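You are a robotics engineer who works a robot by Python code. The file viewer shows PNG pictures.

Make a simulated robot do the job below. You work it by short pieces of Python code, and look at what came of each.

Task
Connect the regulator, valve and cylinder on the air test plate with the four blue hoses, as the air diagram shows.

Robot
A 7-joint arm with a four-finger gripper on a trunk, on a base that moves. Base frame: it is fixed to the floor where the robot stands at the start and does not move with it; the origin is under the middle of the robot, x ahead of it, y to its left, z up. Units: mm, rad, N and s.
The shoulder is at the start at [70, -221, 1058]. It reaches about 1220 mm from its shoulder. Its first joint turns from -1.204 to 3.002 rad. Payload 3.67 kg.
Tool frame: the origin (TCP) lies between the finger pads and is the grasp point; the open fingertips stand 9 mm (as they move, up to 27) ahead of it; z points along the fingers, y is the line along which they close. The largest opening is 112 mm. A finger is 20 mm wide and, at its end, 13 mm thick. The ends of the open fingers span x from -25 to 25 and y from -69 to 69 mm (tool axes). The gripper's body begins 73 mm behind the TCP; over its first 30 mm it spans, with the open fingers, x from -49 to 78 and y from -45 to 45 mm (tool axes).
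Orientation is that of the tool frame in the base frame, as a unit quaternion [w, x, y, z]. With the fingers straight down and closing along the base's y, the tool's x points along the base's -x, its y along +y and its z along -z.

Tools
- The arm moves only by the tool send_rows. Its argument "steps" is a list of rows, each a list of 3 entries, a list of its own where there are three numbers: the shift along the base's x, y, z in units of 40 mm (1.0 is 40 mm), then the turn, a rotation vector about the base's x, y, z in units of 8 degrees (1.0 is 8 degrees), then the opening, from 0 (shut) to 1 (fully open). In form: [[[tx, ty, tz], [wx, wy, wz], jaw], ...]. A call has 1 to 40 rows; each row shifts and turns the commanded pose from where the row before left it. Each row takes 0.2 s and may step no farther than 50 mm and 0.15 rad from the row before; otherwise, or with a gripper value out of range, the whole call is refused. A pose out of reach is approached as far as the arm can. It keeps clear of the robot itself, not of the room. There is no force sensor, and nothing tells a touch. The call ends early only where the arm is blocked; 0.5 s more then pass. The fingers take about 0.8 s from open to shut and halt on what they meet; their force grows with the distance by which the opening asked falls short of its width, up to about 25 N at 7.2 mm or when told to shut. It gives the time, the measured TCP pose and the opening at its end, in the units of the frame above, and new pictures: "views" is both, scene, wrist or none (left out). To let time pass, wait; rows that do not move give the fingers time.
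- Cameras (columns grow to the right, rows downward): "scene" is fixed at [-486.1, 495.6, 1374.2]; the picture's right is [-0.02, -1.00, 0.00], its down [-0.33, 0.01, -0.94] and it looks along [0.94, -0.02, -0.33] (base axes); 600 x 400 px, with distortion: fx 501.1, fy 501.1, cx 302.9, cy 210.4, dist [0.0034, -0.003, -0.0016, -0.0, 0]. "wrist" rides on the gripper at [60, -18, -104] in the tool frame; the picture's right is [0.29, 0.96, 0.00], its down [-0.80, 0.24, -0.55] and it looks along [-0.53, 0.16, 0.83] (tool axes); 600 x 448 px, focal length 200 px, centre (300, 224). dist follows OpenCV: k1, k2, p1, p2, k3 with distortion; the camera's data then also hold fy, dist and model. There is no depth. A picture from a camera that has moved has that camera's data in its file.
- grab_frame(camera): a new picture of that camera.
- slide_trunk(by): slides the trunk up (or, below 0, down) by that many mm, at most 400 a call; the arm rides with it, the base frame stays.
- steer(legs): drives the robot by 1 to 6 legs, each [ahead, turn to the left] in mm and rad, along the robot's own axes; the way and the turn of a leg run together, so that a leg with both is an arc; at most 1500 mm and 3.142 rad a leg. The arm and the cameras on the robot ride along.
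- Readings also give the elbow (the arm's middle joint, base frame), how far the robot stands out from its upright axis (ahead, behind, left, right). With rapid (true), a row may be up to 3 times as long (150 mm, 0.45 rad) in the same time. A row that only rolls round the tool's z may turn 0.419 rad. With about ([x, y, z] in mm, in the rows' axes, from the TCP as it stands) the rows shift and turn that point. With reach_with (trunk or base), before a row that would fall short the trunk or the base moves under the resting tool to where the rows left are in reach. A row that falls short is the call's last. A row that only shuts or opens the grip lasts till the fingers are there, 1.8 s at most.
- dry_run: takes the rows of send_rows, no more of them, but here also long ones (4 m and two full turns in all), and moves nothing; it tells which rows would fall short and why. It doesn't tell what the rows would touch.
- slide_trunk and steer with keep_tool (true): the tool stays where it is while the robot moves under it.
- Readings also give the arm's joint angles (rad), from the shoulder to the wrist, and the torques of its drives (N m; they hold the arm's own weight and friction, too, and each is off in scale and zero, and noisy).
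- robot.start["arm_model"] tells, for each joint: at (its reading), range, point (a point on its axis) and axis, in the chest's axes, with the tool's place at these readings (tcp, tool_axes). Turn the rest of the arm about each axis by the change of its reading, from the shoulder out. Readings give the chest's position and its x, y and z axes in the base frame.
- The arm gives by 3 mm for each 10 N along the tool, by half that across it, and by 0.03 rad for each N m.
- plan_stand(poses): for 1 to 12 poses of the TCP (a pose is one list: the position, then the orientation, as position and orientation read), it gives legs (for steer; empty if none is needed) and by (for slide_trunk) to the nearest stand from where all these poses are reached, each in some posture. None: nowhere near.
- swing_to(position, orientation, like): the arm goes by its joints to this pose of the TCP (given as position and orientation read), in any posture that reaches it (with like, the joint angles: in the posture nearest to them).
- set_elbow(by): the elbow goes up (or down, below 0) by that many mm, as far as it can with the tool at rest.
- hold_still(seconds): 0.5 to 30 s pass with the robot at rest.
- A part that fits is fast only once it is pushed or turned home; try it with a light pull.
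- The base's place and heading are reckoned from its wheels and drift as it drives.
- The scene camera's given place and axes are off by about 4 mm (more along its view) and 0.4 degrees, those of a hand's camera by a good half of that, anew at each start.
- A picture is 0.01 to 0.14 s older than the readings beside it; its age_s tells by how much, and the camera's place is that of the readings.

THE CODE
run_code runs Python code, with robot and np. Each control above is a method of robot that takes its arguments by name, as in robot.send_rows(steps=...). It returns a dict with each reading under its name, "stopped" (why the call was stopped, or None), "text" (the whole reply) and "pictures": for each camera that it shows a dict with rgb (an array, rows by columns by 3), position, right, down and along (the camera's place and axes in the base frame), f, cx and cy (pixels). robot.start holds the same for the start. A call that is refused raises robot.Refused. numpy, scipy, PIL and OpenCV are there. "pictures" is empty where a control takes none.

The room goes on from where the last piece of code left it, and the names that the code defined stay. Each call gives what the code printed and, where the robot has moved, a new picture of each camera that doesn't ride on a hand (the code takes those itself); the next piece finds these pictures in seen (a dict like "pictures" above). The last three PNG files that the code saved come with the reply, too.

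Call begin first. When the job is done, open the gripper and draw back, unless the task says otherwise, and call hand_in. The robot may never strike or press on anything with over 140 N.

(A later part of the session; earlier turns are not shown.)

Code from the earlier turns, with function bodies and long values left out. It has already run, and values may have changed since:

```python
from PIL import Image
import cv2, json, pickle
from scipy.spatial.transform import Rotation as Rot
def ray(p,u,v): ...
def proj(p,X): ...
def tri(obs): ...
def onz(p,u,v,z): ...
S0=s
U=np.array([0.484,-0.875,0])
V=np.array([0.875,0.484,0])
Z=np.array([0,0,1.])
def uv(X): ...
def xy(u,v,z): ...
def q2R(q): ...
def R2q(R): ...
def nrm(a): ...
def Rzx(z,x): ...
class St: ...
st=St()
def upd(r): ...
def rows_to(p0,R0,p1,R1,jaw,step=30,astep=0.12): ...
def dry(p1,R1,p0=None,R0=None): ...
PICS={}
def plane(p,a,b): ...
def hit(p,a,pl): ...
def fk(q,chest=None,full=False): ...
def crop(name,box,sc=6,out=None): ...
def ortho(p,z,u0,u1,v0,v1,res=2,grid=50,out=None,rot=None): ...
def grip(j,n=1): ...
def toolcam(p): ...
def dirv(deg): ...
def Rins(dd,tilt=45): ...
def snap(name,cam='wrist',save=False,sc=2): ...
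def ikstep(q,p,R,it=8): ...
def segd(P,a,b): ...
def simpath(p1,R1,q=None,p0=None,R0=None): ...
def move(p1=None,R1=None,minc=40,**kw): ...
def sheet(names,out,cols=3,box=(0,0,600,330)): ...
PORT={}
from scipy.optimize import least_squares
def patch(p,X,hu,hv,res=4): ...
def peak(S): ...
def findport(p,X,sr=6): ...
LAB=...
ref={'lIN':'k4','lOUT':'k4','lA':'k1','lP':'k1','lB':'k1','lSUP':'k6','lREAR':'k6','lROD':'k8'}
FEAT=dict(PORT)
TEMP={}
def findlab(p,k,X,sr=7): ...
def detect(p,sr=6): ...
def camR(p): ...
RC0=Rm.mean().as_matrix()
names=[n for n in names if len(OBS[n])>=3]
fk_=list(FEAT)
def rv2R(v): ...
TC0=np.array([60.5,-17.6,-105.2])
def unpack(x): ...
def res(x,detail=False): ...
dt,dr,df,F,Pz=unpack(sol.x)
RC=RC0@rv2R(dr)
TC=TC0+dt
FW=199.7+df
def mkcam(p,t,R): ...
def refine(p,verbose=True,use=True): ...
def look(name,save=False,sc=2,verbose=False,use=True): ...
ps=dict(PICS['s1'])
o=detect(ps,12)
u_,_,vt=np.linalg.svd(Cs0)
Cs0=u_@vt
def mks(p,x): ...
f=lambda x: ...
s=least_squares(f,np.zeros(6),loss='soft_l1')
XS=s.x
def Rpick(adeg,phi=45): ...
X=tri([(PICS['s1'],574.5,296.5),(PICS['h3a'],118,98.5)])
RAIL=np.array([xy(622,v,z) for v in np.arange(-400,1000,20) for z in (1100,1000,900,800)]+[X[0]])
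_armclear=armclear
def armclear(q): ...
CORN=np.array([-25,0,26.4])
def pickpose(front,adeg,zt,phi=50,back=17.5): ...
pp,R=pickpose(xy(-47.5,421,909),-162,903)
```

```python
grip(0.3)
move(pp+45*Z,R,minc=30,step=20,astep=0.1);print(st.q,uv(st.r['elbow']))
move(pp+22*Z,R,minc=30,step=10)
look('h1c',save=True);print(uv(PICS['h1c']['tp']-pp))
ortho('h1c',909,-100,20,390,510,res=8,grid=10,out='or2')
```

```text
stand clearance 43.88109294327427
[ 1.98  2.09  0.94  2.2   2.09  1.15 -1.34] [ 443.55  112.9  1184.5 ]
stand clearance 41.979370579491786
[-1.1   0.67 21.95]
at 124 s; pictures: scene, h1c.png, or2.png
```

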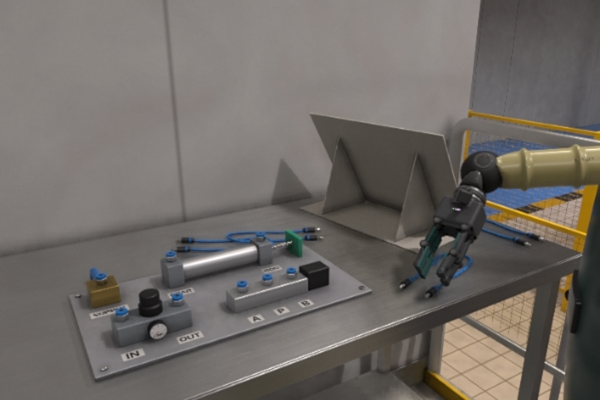

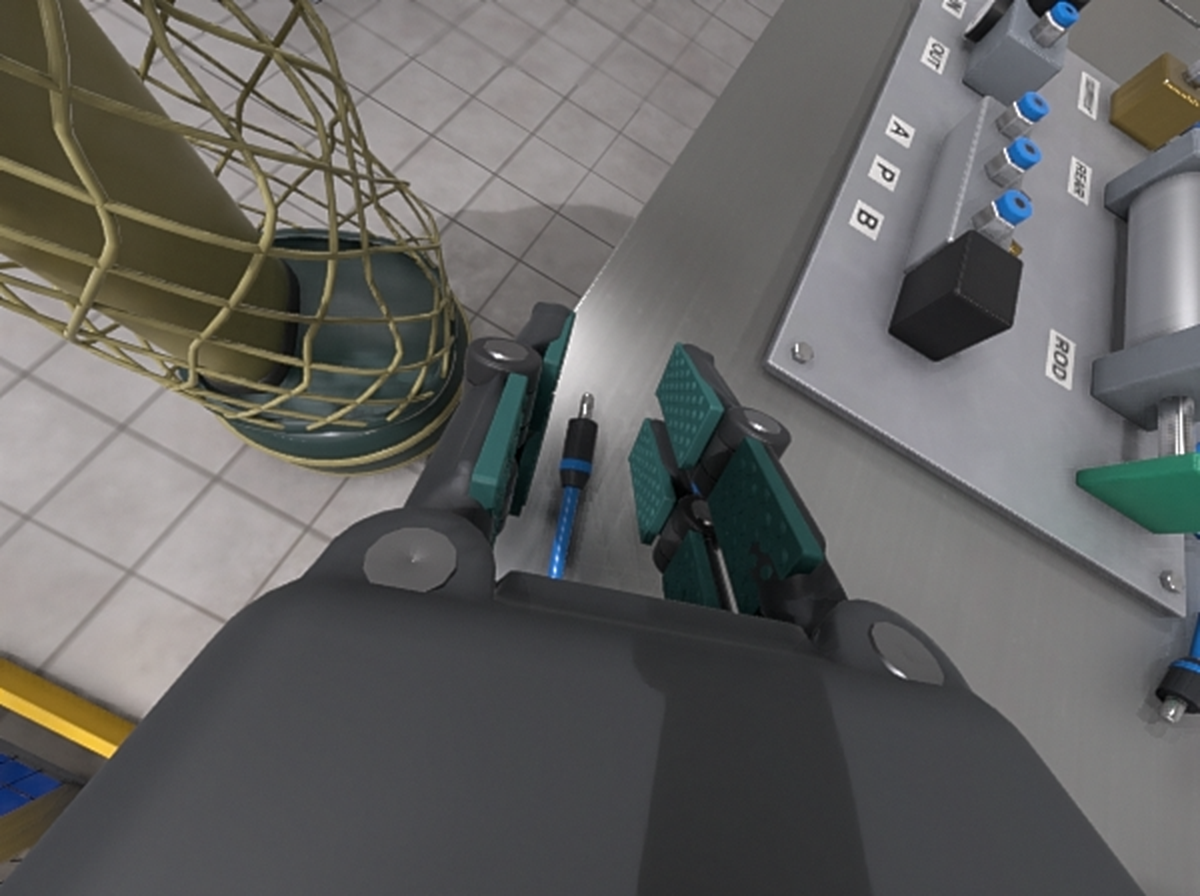

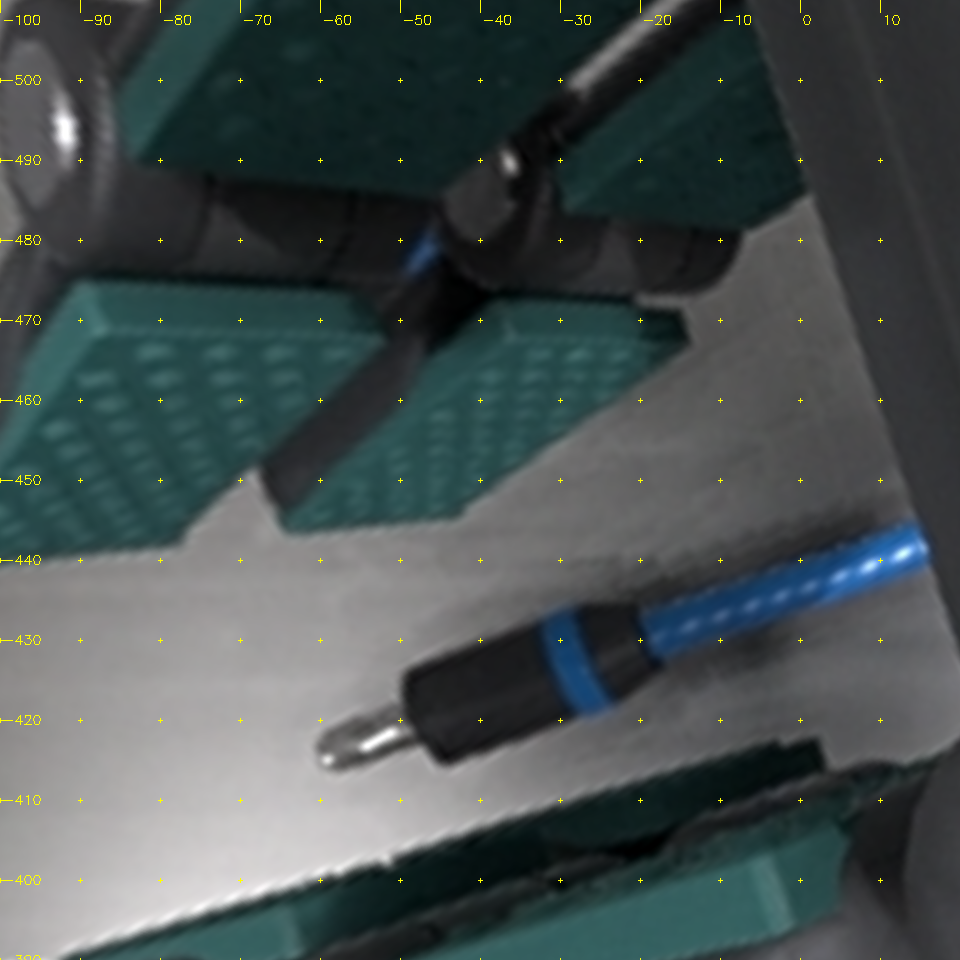

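```python
PROF=[(14.0,0.5),(13.2,2.0),(11.5,3.0),(0,3.0),(0,6.0),(-18.5,6.0),(-18.5,6.4),(-22.5,6.4),(-22.5,6),(-24,6.0),(-31,3.6)]
def basis(a):
    a=nrm(a);e1=nrm(np.cross(a,[0.3,0.5,0.81]));return a,e1,np.cross(a,e1)
def overlay(p,plugs=(),center=None,half=30,sc=10,pts=(),ports=(),gain=1.0,rot=False):
    if isinstance(p,str):p=PICS[p]
    if center is None:center=plugs[0][0]-8*nrm(plugs[0][1])
    c=proj(p,center);x0,y0=int(c[0])-half,int(c[1])-half
    im=np.array(Image.fromarray(p['rgb']).crop((x0,y0,x0+2*half,y0+2*half)).resize((2*half*sc,2*half*sc),Image.BICUBIC))
    if gain!=1: im=(255*(im/255.)**(1/gain)).astype(np.uint8)
    def P(X):return np.round((proj(p,X)-[x0,y0])*sc*16-8).astype(np.int32)
    th=np.linspace(0,2*np.pi,49)
    for o,a in plugs:
        a,e1,e2=basis(a);w=nrm(np.cross(a,o-p['position']));t=nrm(np.cross(w,a));t=t if t@(p['position']-o)>0 else -t
        for s in(1,-1):
            cv2.polylines(im,[P(np.array([o+h*a+s*r*w for h,r in PROF]))],False,(255,255,0),1,cv2.LINE_AA,4)
        for h,r in (PROF[4],PROF[6],PROF[7]):
            tt=th/2;cv2.polylines(im,[P(o+h*a+r*(np.cos(tt)[:,None]*w+np.sin(tt)[:,None]*t))],False,(255,60,60),1,cv2.LINE_AA,4)
    for X in ports:
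        for r in(4.3,9):cv2.polylines(im,[P(X+r*(np.cos(th)[:,None]*U+np.sin(th)[:,None]*V))],True,(0,255,0),1,cv2.LINE_AA,4)
    for X in pts: cv2.circle(im,tuple(int(k) for k in P(X)),40,(255,0,255),1,cv2.LINE_AA,4)
    cv2.putText(im,f'{x0},{y0} x{sc}',(3,14),0,0.5,(255,255,255),1)
    return im
def show(ims,out='ov'):
    H=max(i.shape[0] for i in ims);Image.fromarray(np.hstack([np.pad(i,((0,H-i.shape[0]),(0,4),(0,0))) for i in ims])).save(out+'.png')
o=xy(-47.7,420.7,907.8);a=dirv(-160.5)
show([overlay(n,[(o,a)],half=h,sc=s,gain=1.4) for n,h,s in(('h1a',25,12),('h1b',37,8),('h1c',30,10))])
```

```text
at 124 s; pictures: ov.png
```

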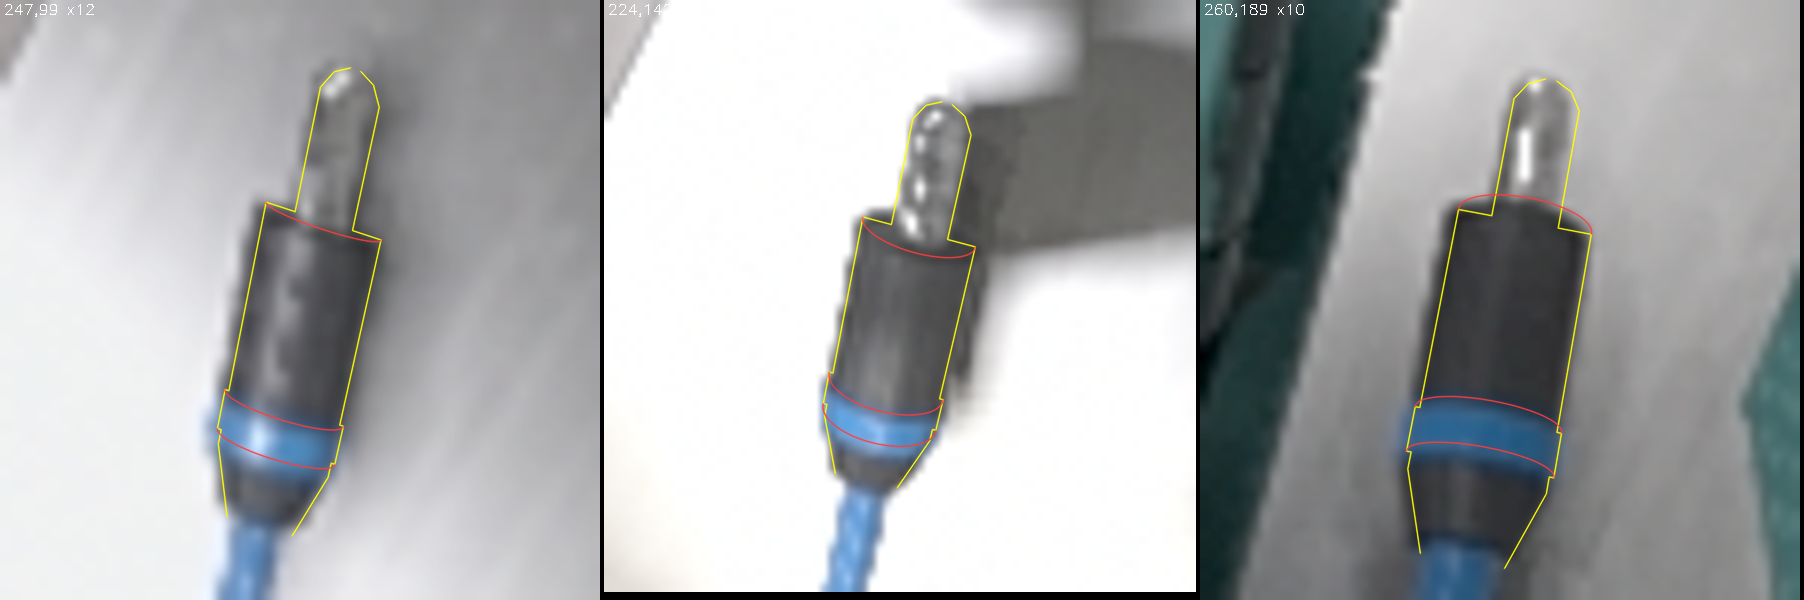

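```python
PROF=[(14.0,0.5),(13.2,2.0),(11.5,3.0),(0,3.0),(0,6.5),(-19.3,6.5),(-19.3,6.8),(-23.4,6.8),(-23.4,6.5),(-24,6.5),(-31,3.9)]
ZT=900.6
def nudge(dp,rv=(0,0,0),step=3,about=None):
    dp=np.array(dp,float);rv=np.array(rv,float);n=int(max(1,np.ceil(np.linalg.norm(dp)/step),np.ceil(np.linalg.norm(rv)/0.05)))
    kw={} if about is None else dict(about=[float(k) for k in about])
    return upd(robot.send_rows(steps=[[list(map(float,dp/n/40)),list(map(float,rv/n/np.radians(8))),float(st.jaw)]]*n,**kw))
def fine(pt,R,tol=0.6,n=5,name='f',verbose=False):
    for i in range(n+1):
        p=look(name);e=pt-p['tp'];ea=Rot.from_matrix(R@p['tR'].T).as_rotvec()
        if verbose:print('  e',uv(e),ea*1000,p['nf'])
        if (np.linalg.norm(e)<tol and np.linalg.norm(ea)<0.008) or i==n:break
        nudge(e*(0.8 if np.linalg.norm(e)<3 else 1),ea*0.8)
    return p
pp,R=pickpose(xy(-47.5,420.3,907.1),-160.5,ZT)
p=fine(pp+8*Z,R,verbose=True)
for i in range(8):
    nudge([0,0,-2 if i<2 else -1]);p=look('f');print(uv(p['tp']-pp),st.tq,p['nf'])
    if (p['tp']-pp)[2]<0.8:break
show([overlay('f',[(xy(-47.5,420.3,907.1),dirv(-160.5))],half=50,sc=8,gain=1.4,pts=[p['tp']+p['tR']@np.array([x,y,26.9]) for x in(-25,-5,5,25) for y in(-16.8,16.8)])])
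```

```text
e [  0.92  -0.84 -16.35] [ 3.09 -7.26 27.78] 0
  e [-0.36  0.2  -0.51] [ 2.97  0.87 10.72] 0
  e [-0.25 -0.31  0.37] [2.54 0.38 2.19] 0
[1.34 0.41 5.7 ] [  0.03 -19.58  15.34   6.93   1.46  -0.33  -0.02] 0
[0.19 0.78 4.13] [ -0.03 -19.96  15.72   7.4    1.47  -0.38   0.05] 2
[ 0.21 -0.28  2.01] [ -0.35 -18.92  15.15   6.91   1.46  -0.33  -0.01] 0
[ 0.23 -0.6   1.68] [ -0.76 -18.95  15.07   7.44   1.43  -0.33  -0.02] 0
[ 0.69 -0.48  2.44] [  0.19 -18.88  15.08   7.1    1.55  -0.22  -0.01] 1
[ 0.47 -0.56  0.75] [ -0.03 -18.78  15.5    7.01   1.42  -0.34  -0.01] 2
at 130 s; pictures: scene, ov.png
```

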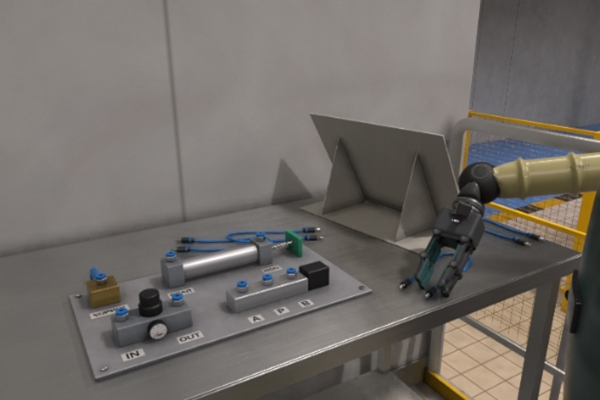

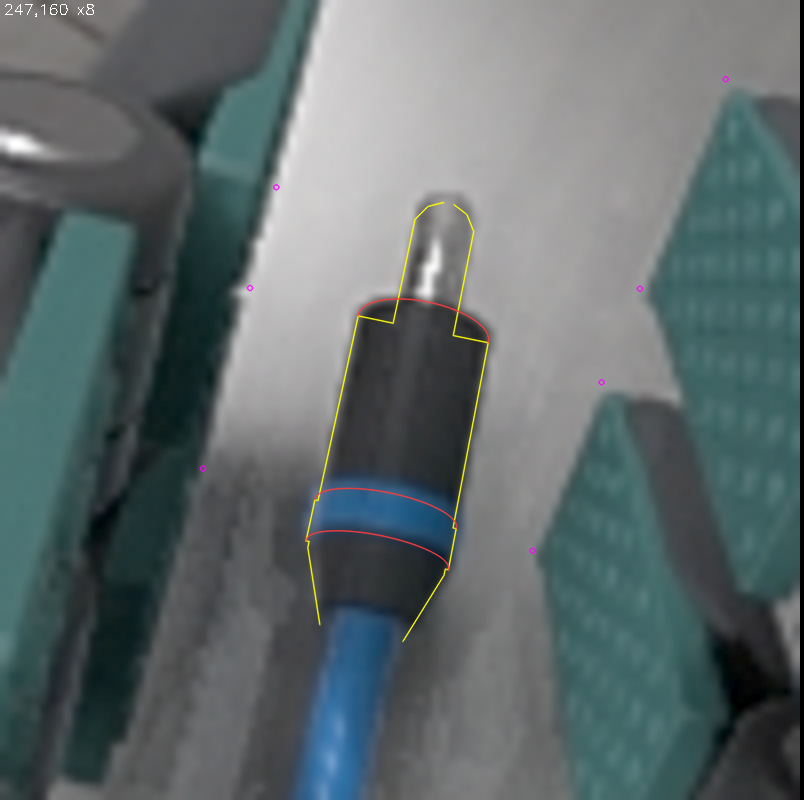

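```python
TS=np.array([.35,.35,.3,.25,.06,.06,.04])
def force(t0,pt=None):
    pc,Rc,pts,axs=fk(st.q,full=True)
    pt=pc if pt is None else pt
    J=np.cross(axs,pt-pts)/1000
    return np.linalg.lstsq(J/TS[:,None],-(st.tq-t0)/TS,rcond=None)[0]
t0=np.array([-0.2,-18.9,15.2,7.1,1.46,-0.32,0])
for i in range(5):
    nudge([0,0,-0.8]);p=look('f');Fz=force(t0,st.p+st.R@CORN);print(uv(p['tp']-pp),st.tq,uv(Fz),p['nf'])
    if Fz[2]>1.5:break
```

```text
[ 0.52 -0.47  0.79] [ -1.   -19.06  15.39   7.41   1.38  -0.27   0.05] [-0.04  0.24  0.39] 2
[ 0.8  -0.71  0.51] [ -2.17 -18.49  12.79   6.72   0.8    0.16   0.08] [-0.07  1.5   4.99] 1
at 131 s; pictures: scene
```

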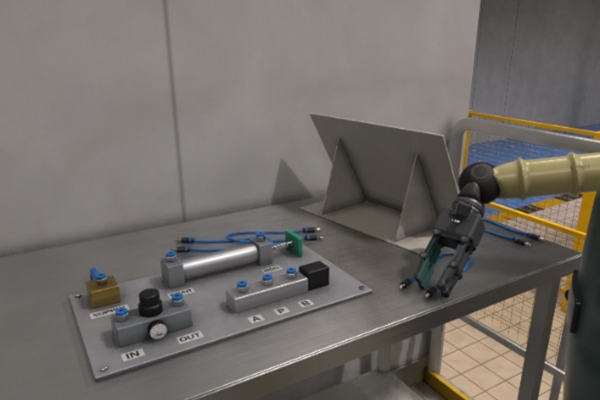

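```python
nudge([0,0,0.5]);p=look('pre');print(uv(p['tp']-pp),uv(force(t0,st.p+st.R@CORN)))
grip(0.17);print(st.gap);grip(0.0,2);print(st.gap,uv(force(t0,st.p+st.R@CORN)))
p=look('post');print(uv(p['tp']-pp))
o=xy(-47.8,420.2,907.1);a=dirv(-160.5)
nudge([0,0,12]);p2=look('post2');print(st.gap)
def inhand(p,o,a):return p['tR'].T@(o-p['tp']),p['tR'].T@a
def world(p,ot,at):return p['tp']+p['tR']@ot,p['tR']@at
ot,at=inhand(PICS['pre'],o,a);print(ot,at);ot[1]=0;at[1]=0;at=nrm(at)
show([overlay('pre',[(o,a)],half=37,sc=8,gain=1.4),overlay('post',[world(p,ot,at)],half=37,sc=8,gain=1.4),overlay('post2',[world(p2,ot,at)],half=37,sc=8,gain=1.4)])
```

```text
[ 0.08 -0.39  0.49] [1.01 0.22 2.56]
19.0
14.1 [-0.91 -0.23  1.56]
[ 0.2  -0.55  0.31]
14.1
[-9.01  0.49 36.13] [0.64 0.01 0.77]
at 134 s; pictures: scene, ov.png
```

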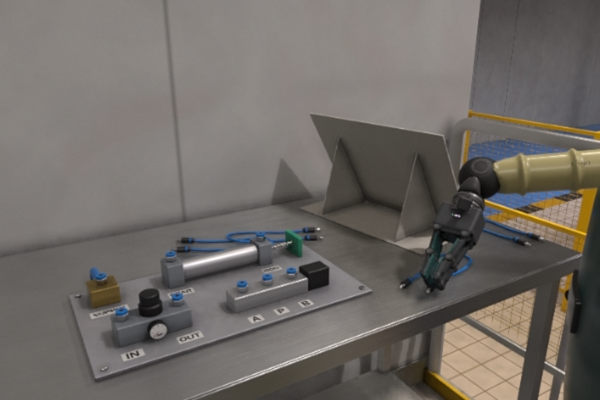

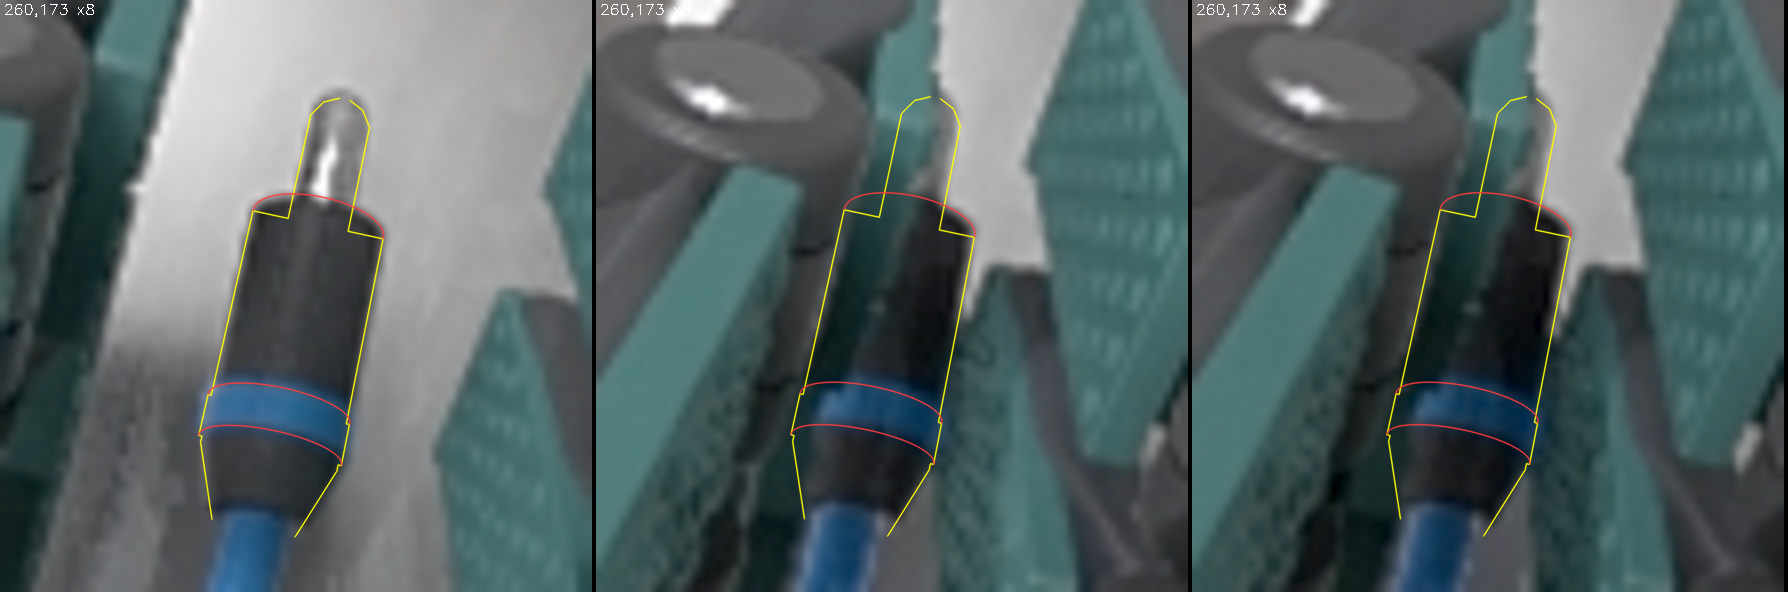

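```python
def sc_look(name):
    p=snap(name,'scene');PICS[name]=mks(p,XS);return PICS[name]
move(st.p+xy(-30,-15,60),minc=30,step=10)
s1=sc_look('sa')
move(st.p+xy(-90,-20,130),minc=30,step=15)
p=look('w');s2=sc_look('sb');print(st.gap,st.q)
show([overlay(s1,[],center=xy(0,430,960),half=75,sc=4),overlay(s2,[],center=st.p-50*Z+30*U,half=100,sc=3),overlay('w',[world(p,ot,at)],half=37,sc=8,gain=1.4)])
```

```text
stand clearance 48.41319157830175
14.1 [ 2.1   1.91  1.15  2.41  2.16  1.15 -0.88]
at 139 s; pictures: scene, ov.png
```

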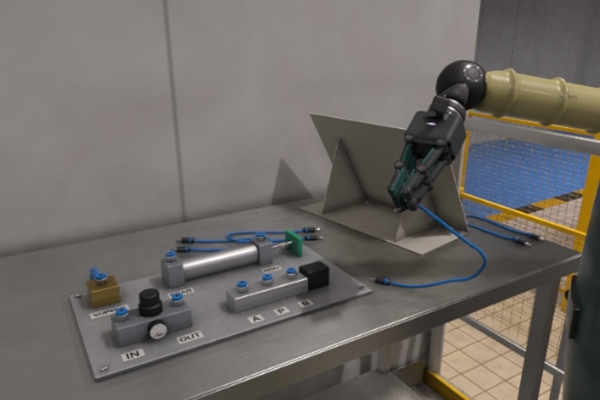

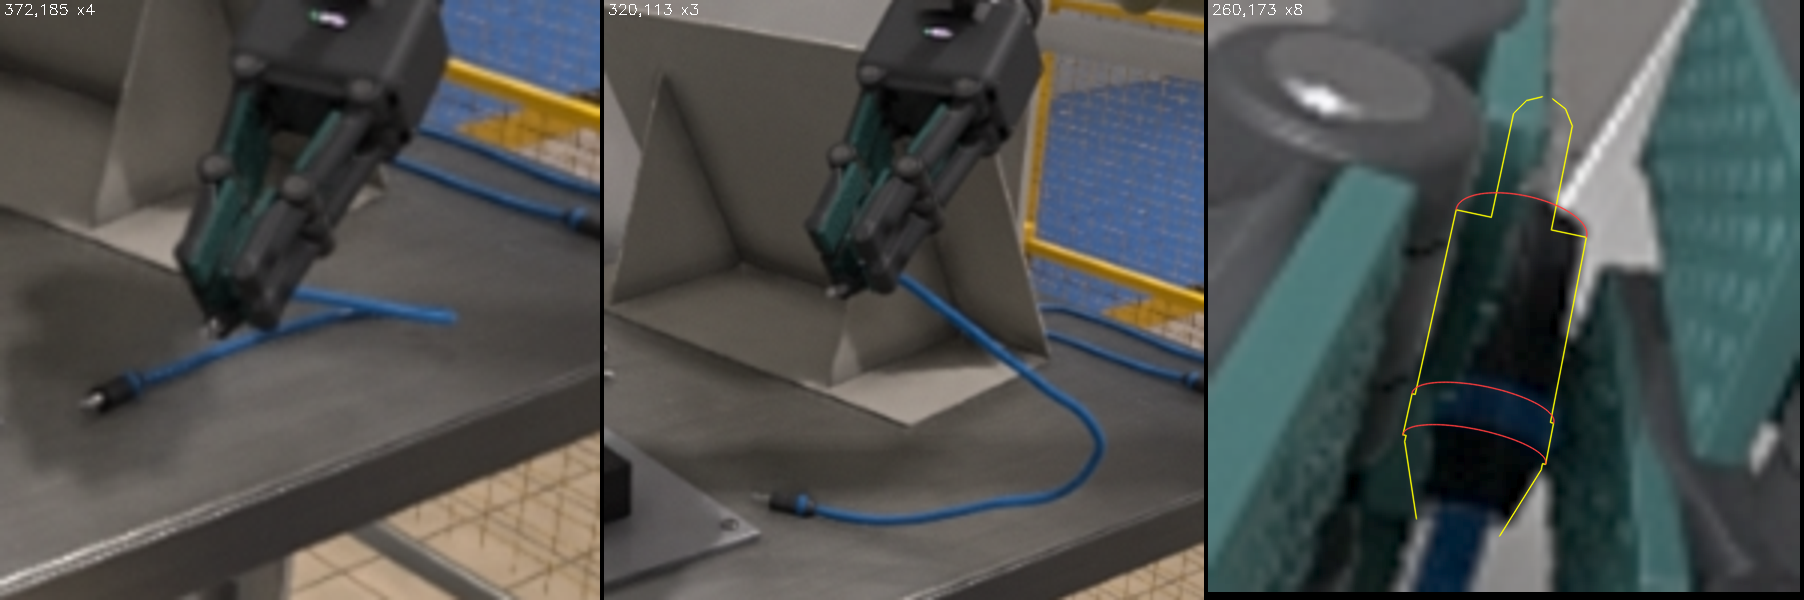

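```python
def Rplug(dd,at):
    # orientation that makes the held plug point down, hand body toward bearing dd
    h=nrm(np.cross([0,1.,0],at)); h=h if h[2]<0 else -h
    A=np.stack([at,h,np.cross(at,h)],1);d=dirv(dd);B=np.stack([-Z,d,np.cross(-Z,d)],1);return B@A.T
move(xy(-200,440,1270),step=20);sc_look('sa');print(st.q,uv(st.r['elbow']))
R1=Rplug(-170,at);p1=xy(-400,400,1230)
print(dry(p1,R1),simpath(p1,R1))
move(p1,R1,step=20,astep=0.08);print(st.q,uv(st.r['elbow']))
upd(robot.hold_still(seconds=1.5))
p=look('w');s2=sc_look('sb');print(st.gap)
show([overlay('sa',[],center=xy(-170,440,1150),half=120,sc=3),overlay(s2,[world(p,ot,at)],half=37,sc=8,gain=1.4),overlay('w',[world(p,ot,at)],half=37,sc=8,gain=1.4)])
```

```text
[ 2.23  1.66  1.25  2.27  2.3   1.18 -0.71] [ 380.36  312.06 1265.1 ]
every row is in reach (array([2.23, 0.48, 1.04, 1.99, 2.12, 1.9 , 0.1 ]), np.float64(190.11386671013295), np.float64(481.97878742052444), np.float64(6.795417835942192e-05))
[2.38 0.38 0.86 1.99 2.19 1.75 0.  ] [-112.39  416.98 1616.6 ]
14.1
at 148 s; pictures: scene, ov.png
```

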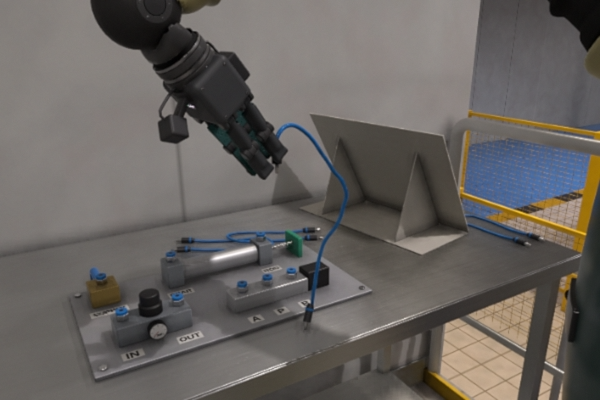

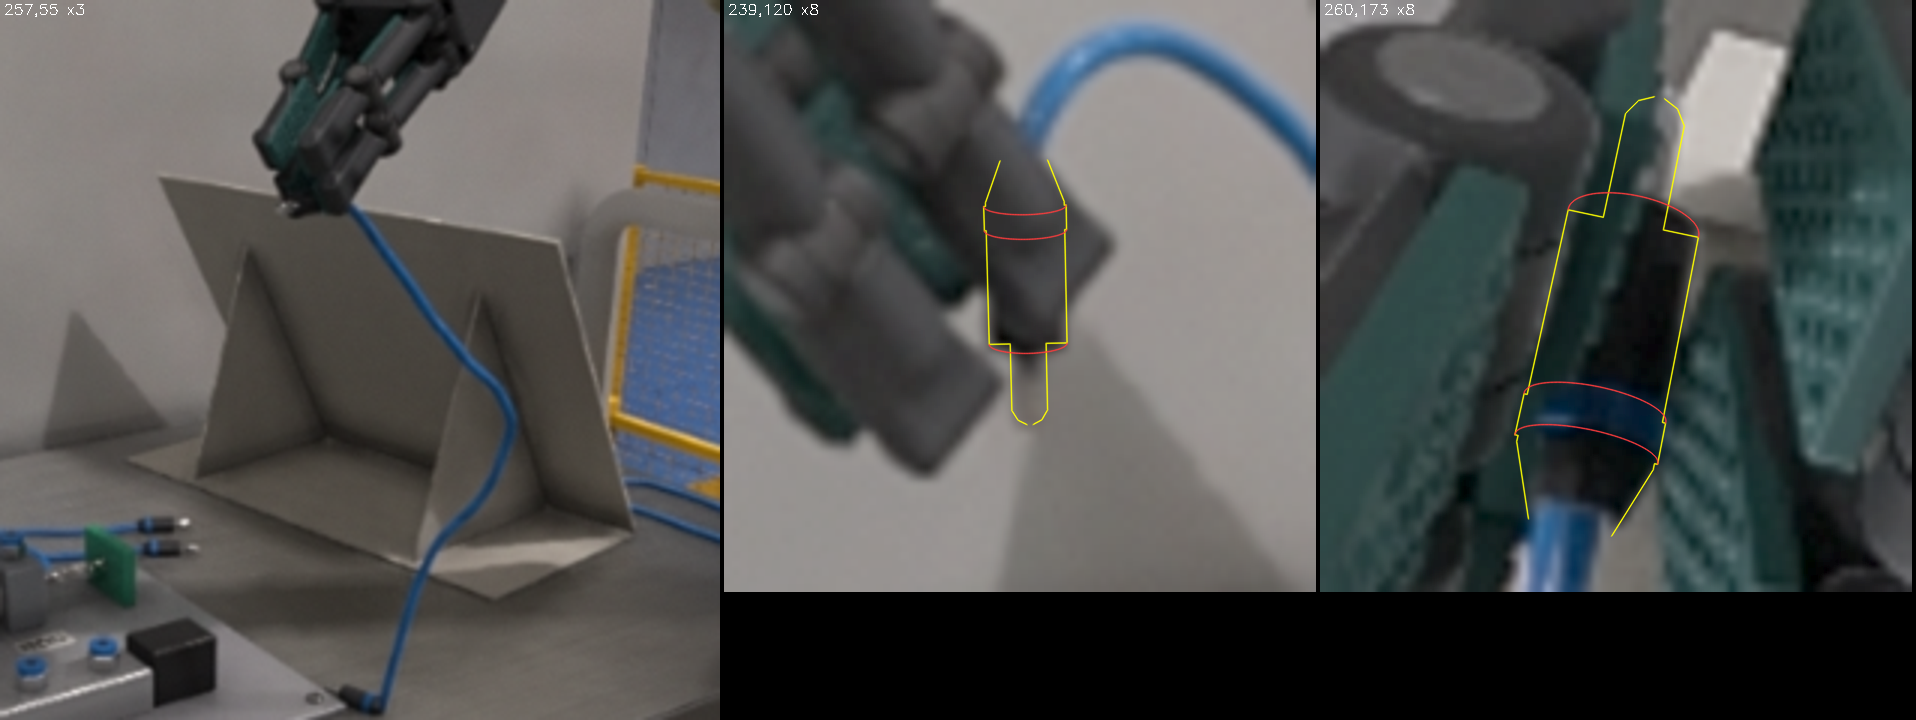

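```python
for dd,pos in[(-190,(-560,230,1260)),(-185,(-560,280,1260)),(-180,(-540,300,1250))]:
    try:
        move(xy(*pos),Rplug(dd,at),step=15,astep=0.06);break
    except RuntimeError as e:print(e)
print(st.q,uv(st.r['elbow']))
upd(robot.hold_still(seconds=1.5))
def avg_scene(name,n=4):
    ims=[snap(name,'scene')['rgb'].astype(float) for _ in range(n)];PICS[name]['rgb']=np.round(np.mean(ims,0)).astype(np.uint8);PICS[name]=mks(PICS[name],XS);return PICS[name]
p=look('w');s2=avg_scene('sb')
pl=world(p,ot,at)
show([overlay(s2,[],center=pl[0],half=37,sc=8,gain=1.0),overlay(s2,[pl],half=37,sc=8,gain=1.4,pts=[p['tp']+p['tR']@np.array([x,y,26.4]) for x in(-25,-5,5,25) for y in(-7,7)]),overlay('w',[pl],half=37,sc=8,gain=1.4)])
```

```text
move err [ 1.89 -0.12  4.2 ] [-0.  0.  0.]
[2.36 0.05 1.   1.74 2.65 1.73 0.38] [-272.45  342.68 1635.1 ]
at 156 s; pictures: scene, ov.png
```

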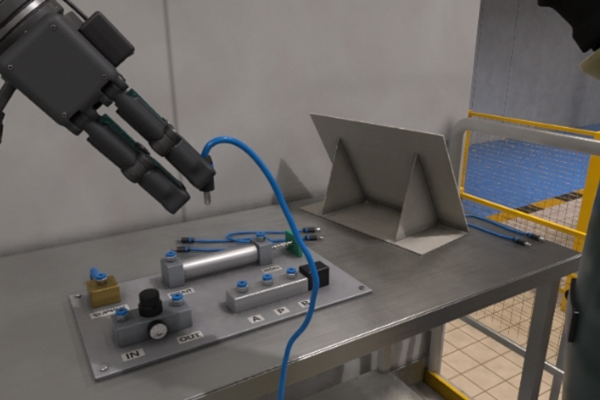

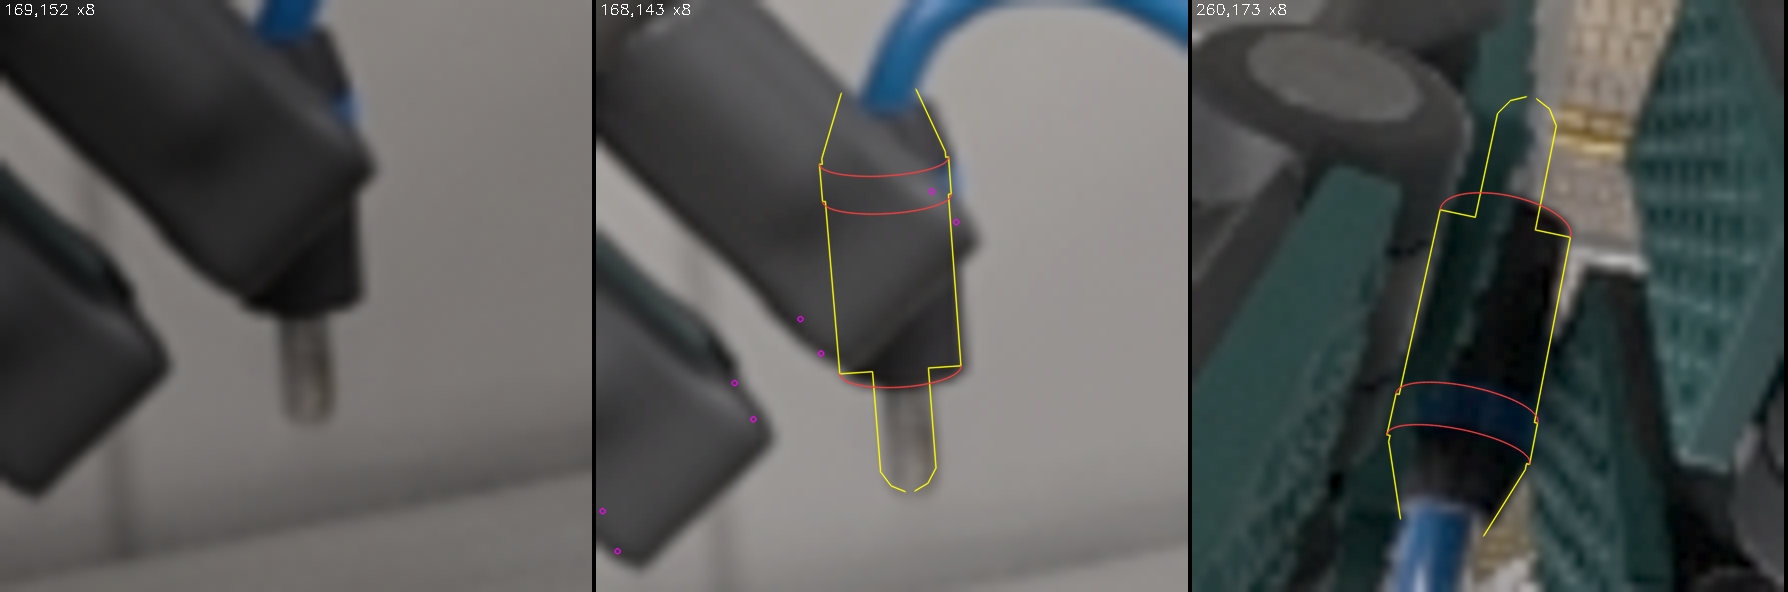

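```python
move(xy(-600,370,1250),Rplug(-130,at),step=15,astep=0.08)
move(xy(-620,370,1230),Rplug(-70,at),step=15,astep=0.08);print(st.q,uv(st.r['elbow']))
upd(robot.hold_still(seconds=2))
p=look('w',save=True);s2=sc_look('sb')
```

```text
[ 2.33  0.27  1.06  2.08  1.42  1.26 -1.15] [-179.7   405.42 1617.5 ]
at 166 s; pictures: scene, w.png
```

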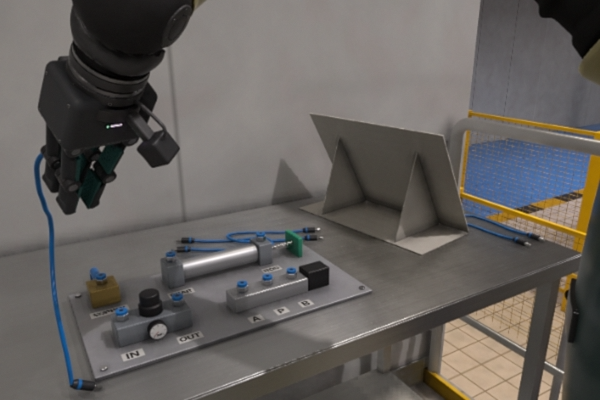

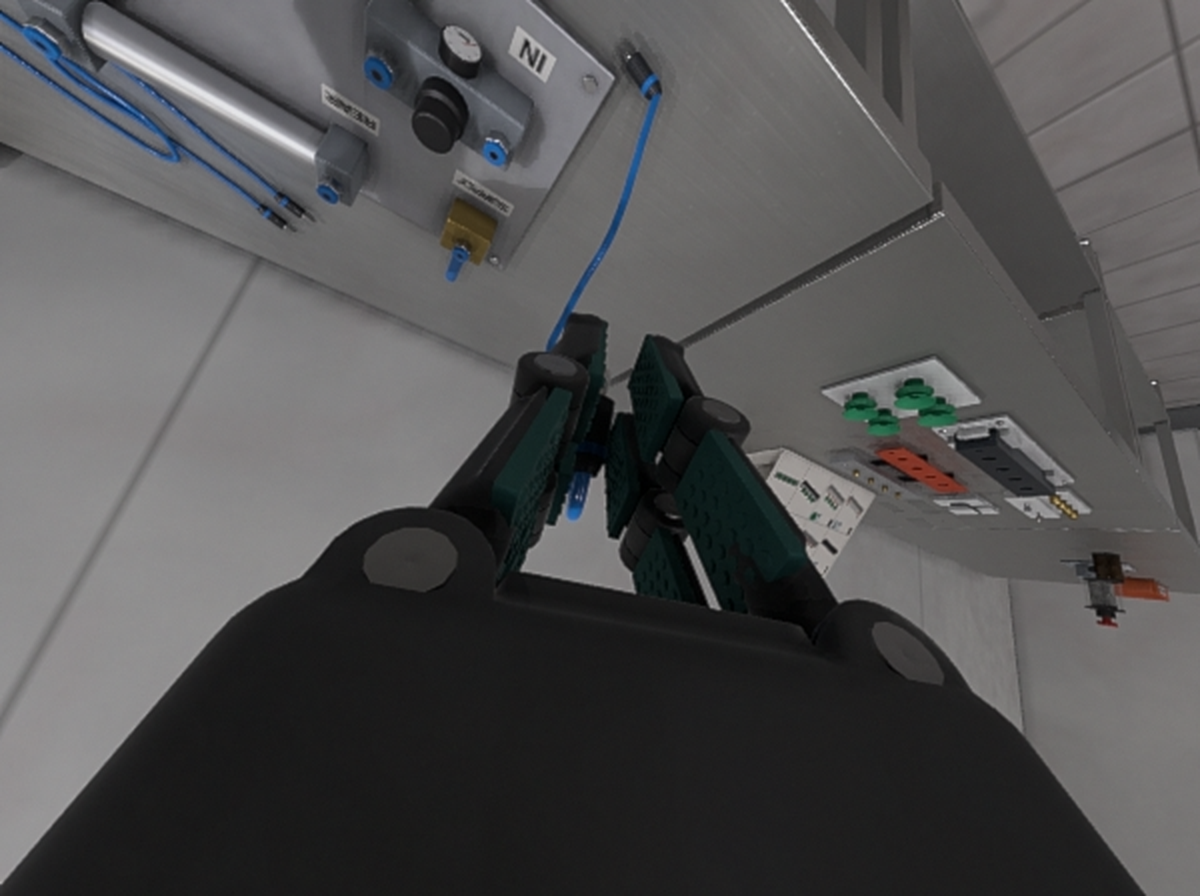

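```python
Ri=Rplug(-70,at)
move(xy(-450,370,1170),Ri,step=12);sc_look('sa')
move(xy(-330,400,1090),Ri,step=12);sc_look('sb');print(st.q,uv(st.r['elbow']))
show([overlay(n,[],center=xy(-480,430,1020),half=170,sc=2) for n in('sa','sb')])
```

```text
Traceback (most recent call last):
  File "code35", line 4, in <module>
    move(xy(-330,400,1090),Ri,step=12);sc_look('sb');print(st.q,uv(st.r['elbow']))
    ~~~~^^^^^^^^^^^^^^^^^^^^^^^^^^^^^^
  File "code19", line 40, in move
    r=_move(p1,R1,**kw)
  File "code13", line 10, in move
    if not t.startswith('every'): raise RuntimeError('dry: '+t)
                                  ^^^^^^^^^^^^^^^^^^^^^^^^^^^^^
RuntimeError: dry: would fall short: row 2, 3, 4 (row 2: joint 4 at its end (1 is at the shoulder); short by 31.0 mm and 0.0 rad; the last pose is in reach with the trunk moved by -250.0 mm; with reach_with the robot looks for a place from which the rows are in reach)
at 170 s; pictures: scene
```

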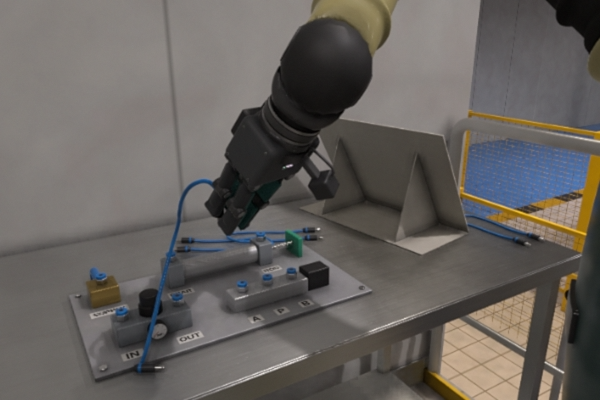

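```python
move(xy(-560,370,1310),Ri,step=15)
move(xy(-660,350,1300),Ri,step=12)
upd(robot.hold_still(seconds=3))
p=look('w',save=True);s2=sc_look('sb')
```

```text
at 180 s; pictures: scene, w.png
```

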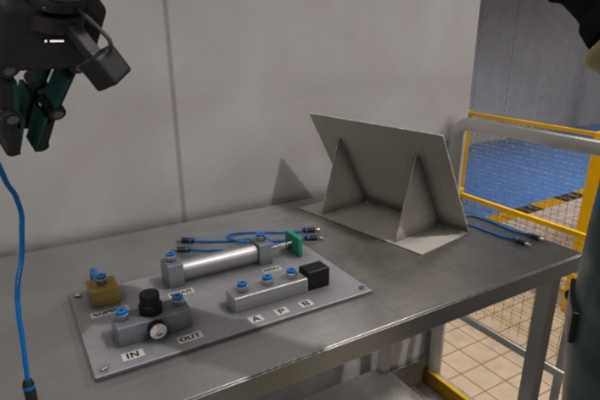

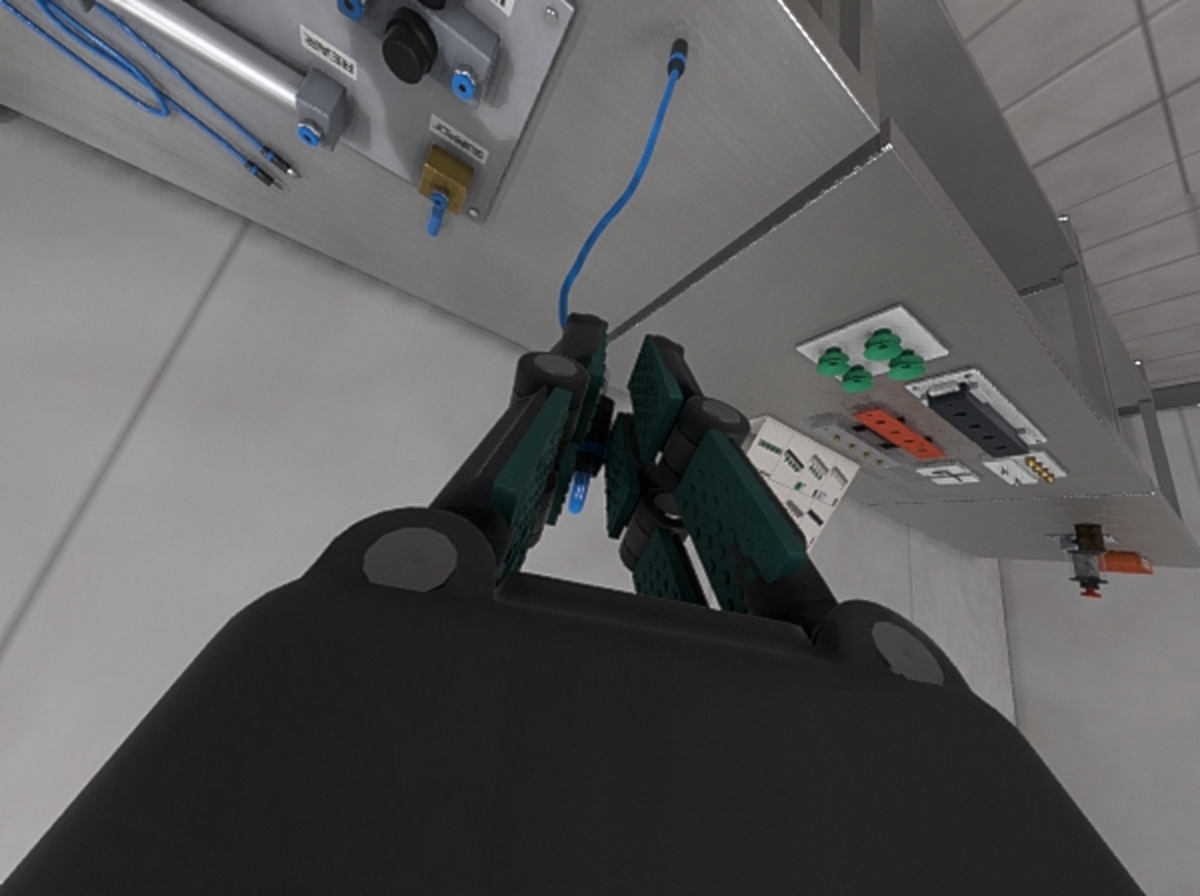

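```python
X=tri([(PICS['sb'],29.5,386),(PICS['w'],338.5,31.5)]);print(uv(X[0]),X[1])
move(xy(-650,350,1290),Ri,step=4)
move(xy(-540,355,1240),Ri,step=7);sc_look('sa')
move(xy(-470,400,1130),Ri,step=10);sc_look('sb');print(st.q,uv(st.r['elbow']))
p=look('w',save=True)
show([overlay(n,[],center=xy(-560,430,1020),half=170,sc=2) for n in('sa','sb')])
```

```text
[-705.05  427.7   962.96] [0.38, 0.38]
[ 2.31  0.49  0.85  2.39  1.13  1.22 -0.98] [ -74.31  450.09 1579.6 ]
at 189 s; pictures: scene, w.png, ov.png
```

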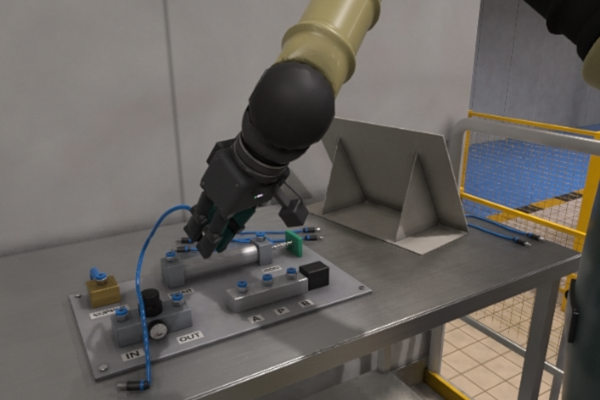

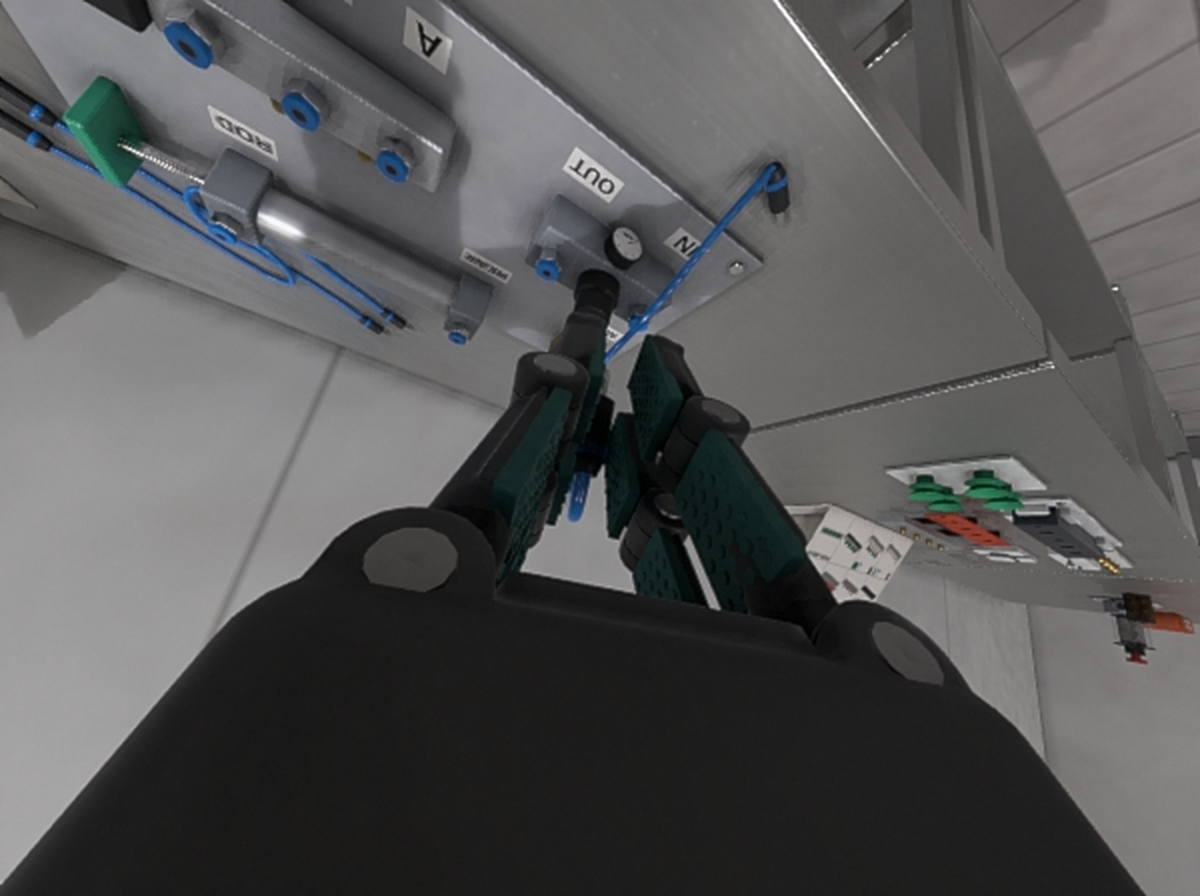

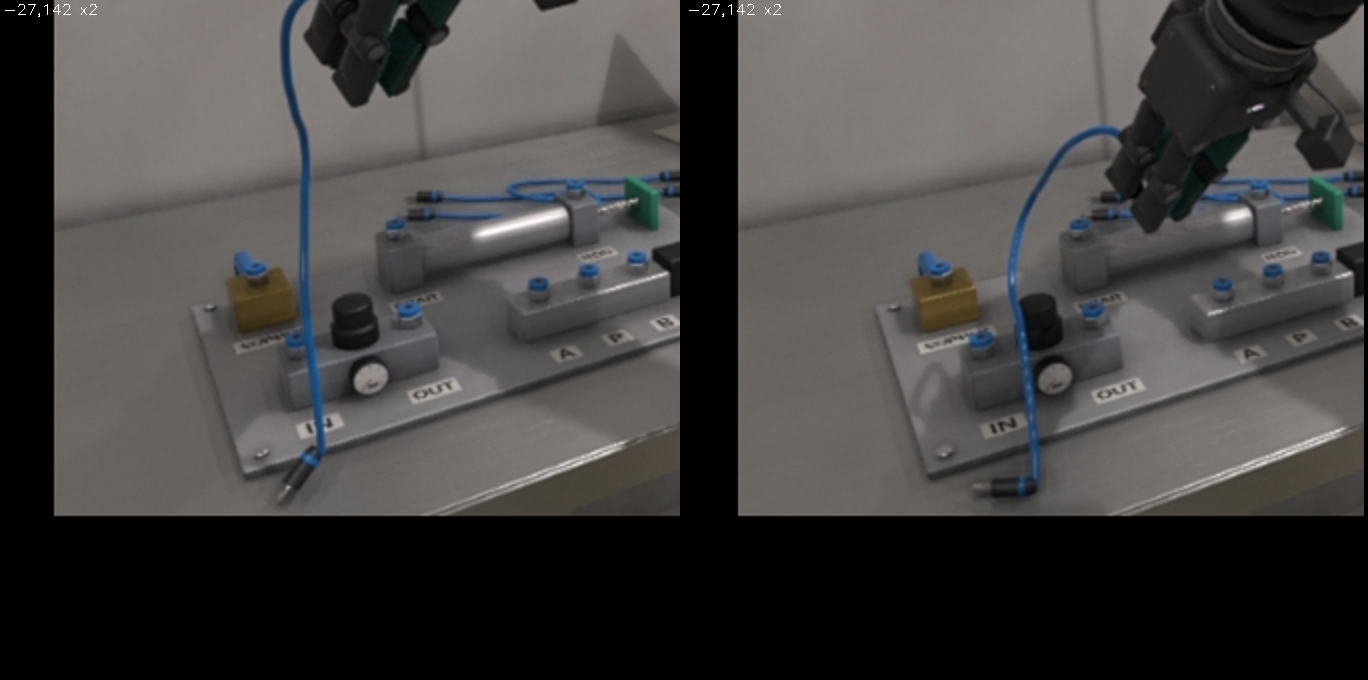

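```python
def inspose(port,dd,ot,at,h):
    R=Rplug(dd,at);return PORT[port]+(h+14)*Z-R@ot,R
move(xy(-430,450,1080),Rplug(-80,at),step=10)
pp,R=inspose('A',-80,ot,at,25)
move(pp+20*Z,R,step=10);print(st.q,uv(st.r['elbow']))
p=fine(pp,R,verbose=True);s2=avg_scene('sb')
pl=world(p,ot,at)
show([overlay(s2,[pl],center=PORT['A']+20*Z,half=37,sc=8,gain=1.4,ports=[PORT['A']]),overlay(p,[pl],center=PORT['A']+25*Z,half=50,sc=8,gain=1.8,ports=[PORT['A']])])
look('w',save=True);
```

```text
[ 2.24  0.71  0.59  2.33  0.89  1.17 -0.98] [  21.15  488.59 1508.9 ]
  e [  1.07  -1.05 -20.56] [6.55 5.14 0.49] 7
  e [0.1  0.32 1.19] [0.09 5.53 2.13] 5
  e [-0.96 -0.16 -0.09] [-0.67 -4.5   1.87] 6
  e [ 0.57  0.27 -0.  ] [0.19 1.89 1.1 ] 5
  e [-0.06  0.64 -0.18] [-0.05  3.25  1.42] 6
  e [-1.27  0.63 -0.02] [ 0.59 -1.53 -4.49] 6
at 198 s; pictures: scene, ov.png, w.png
```

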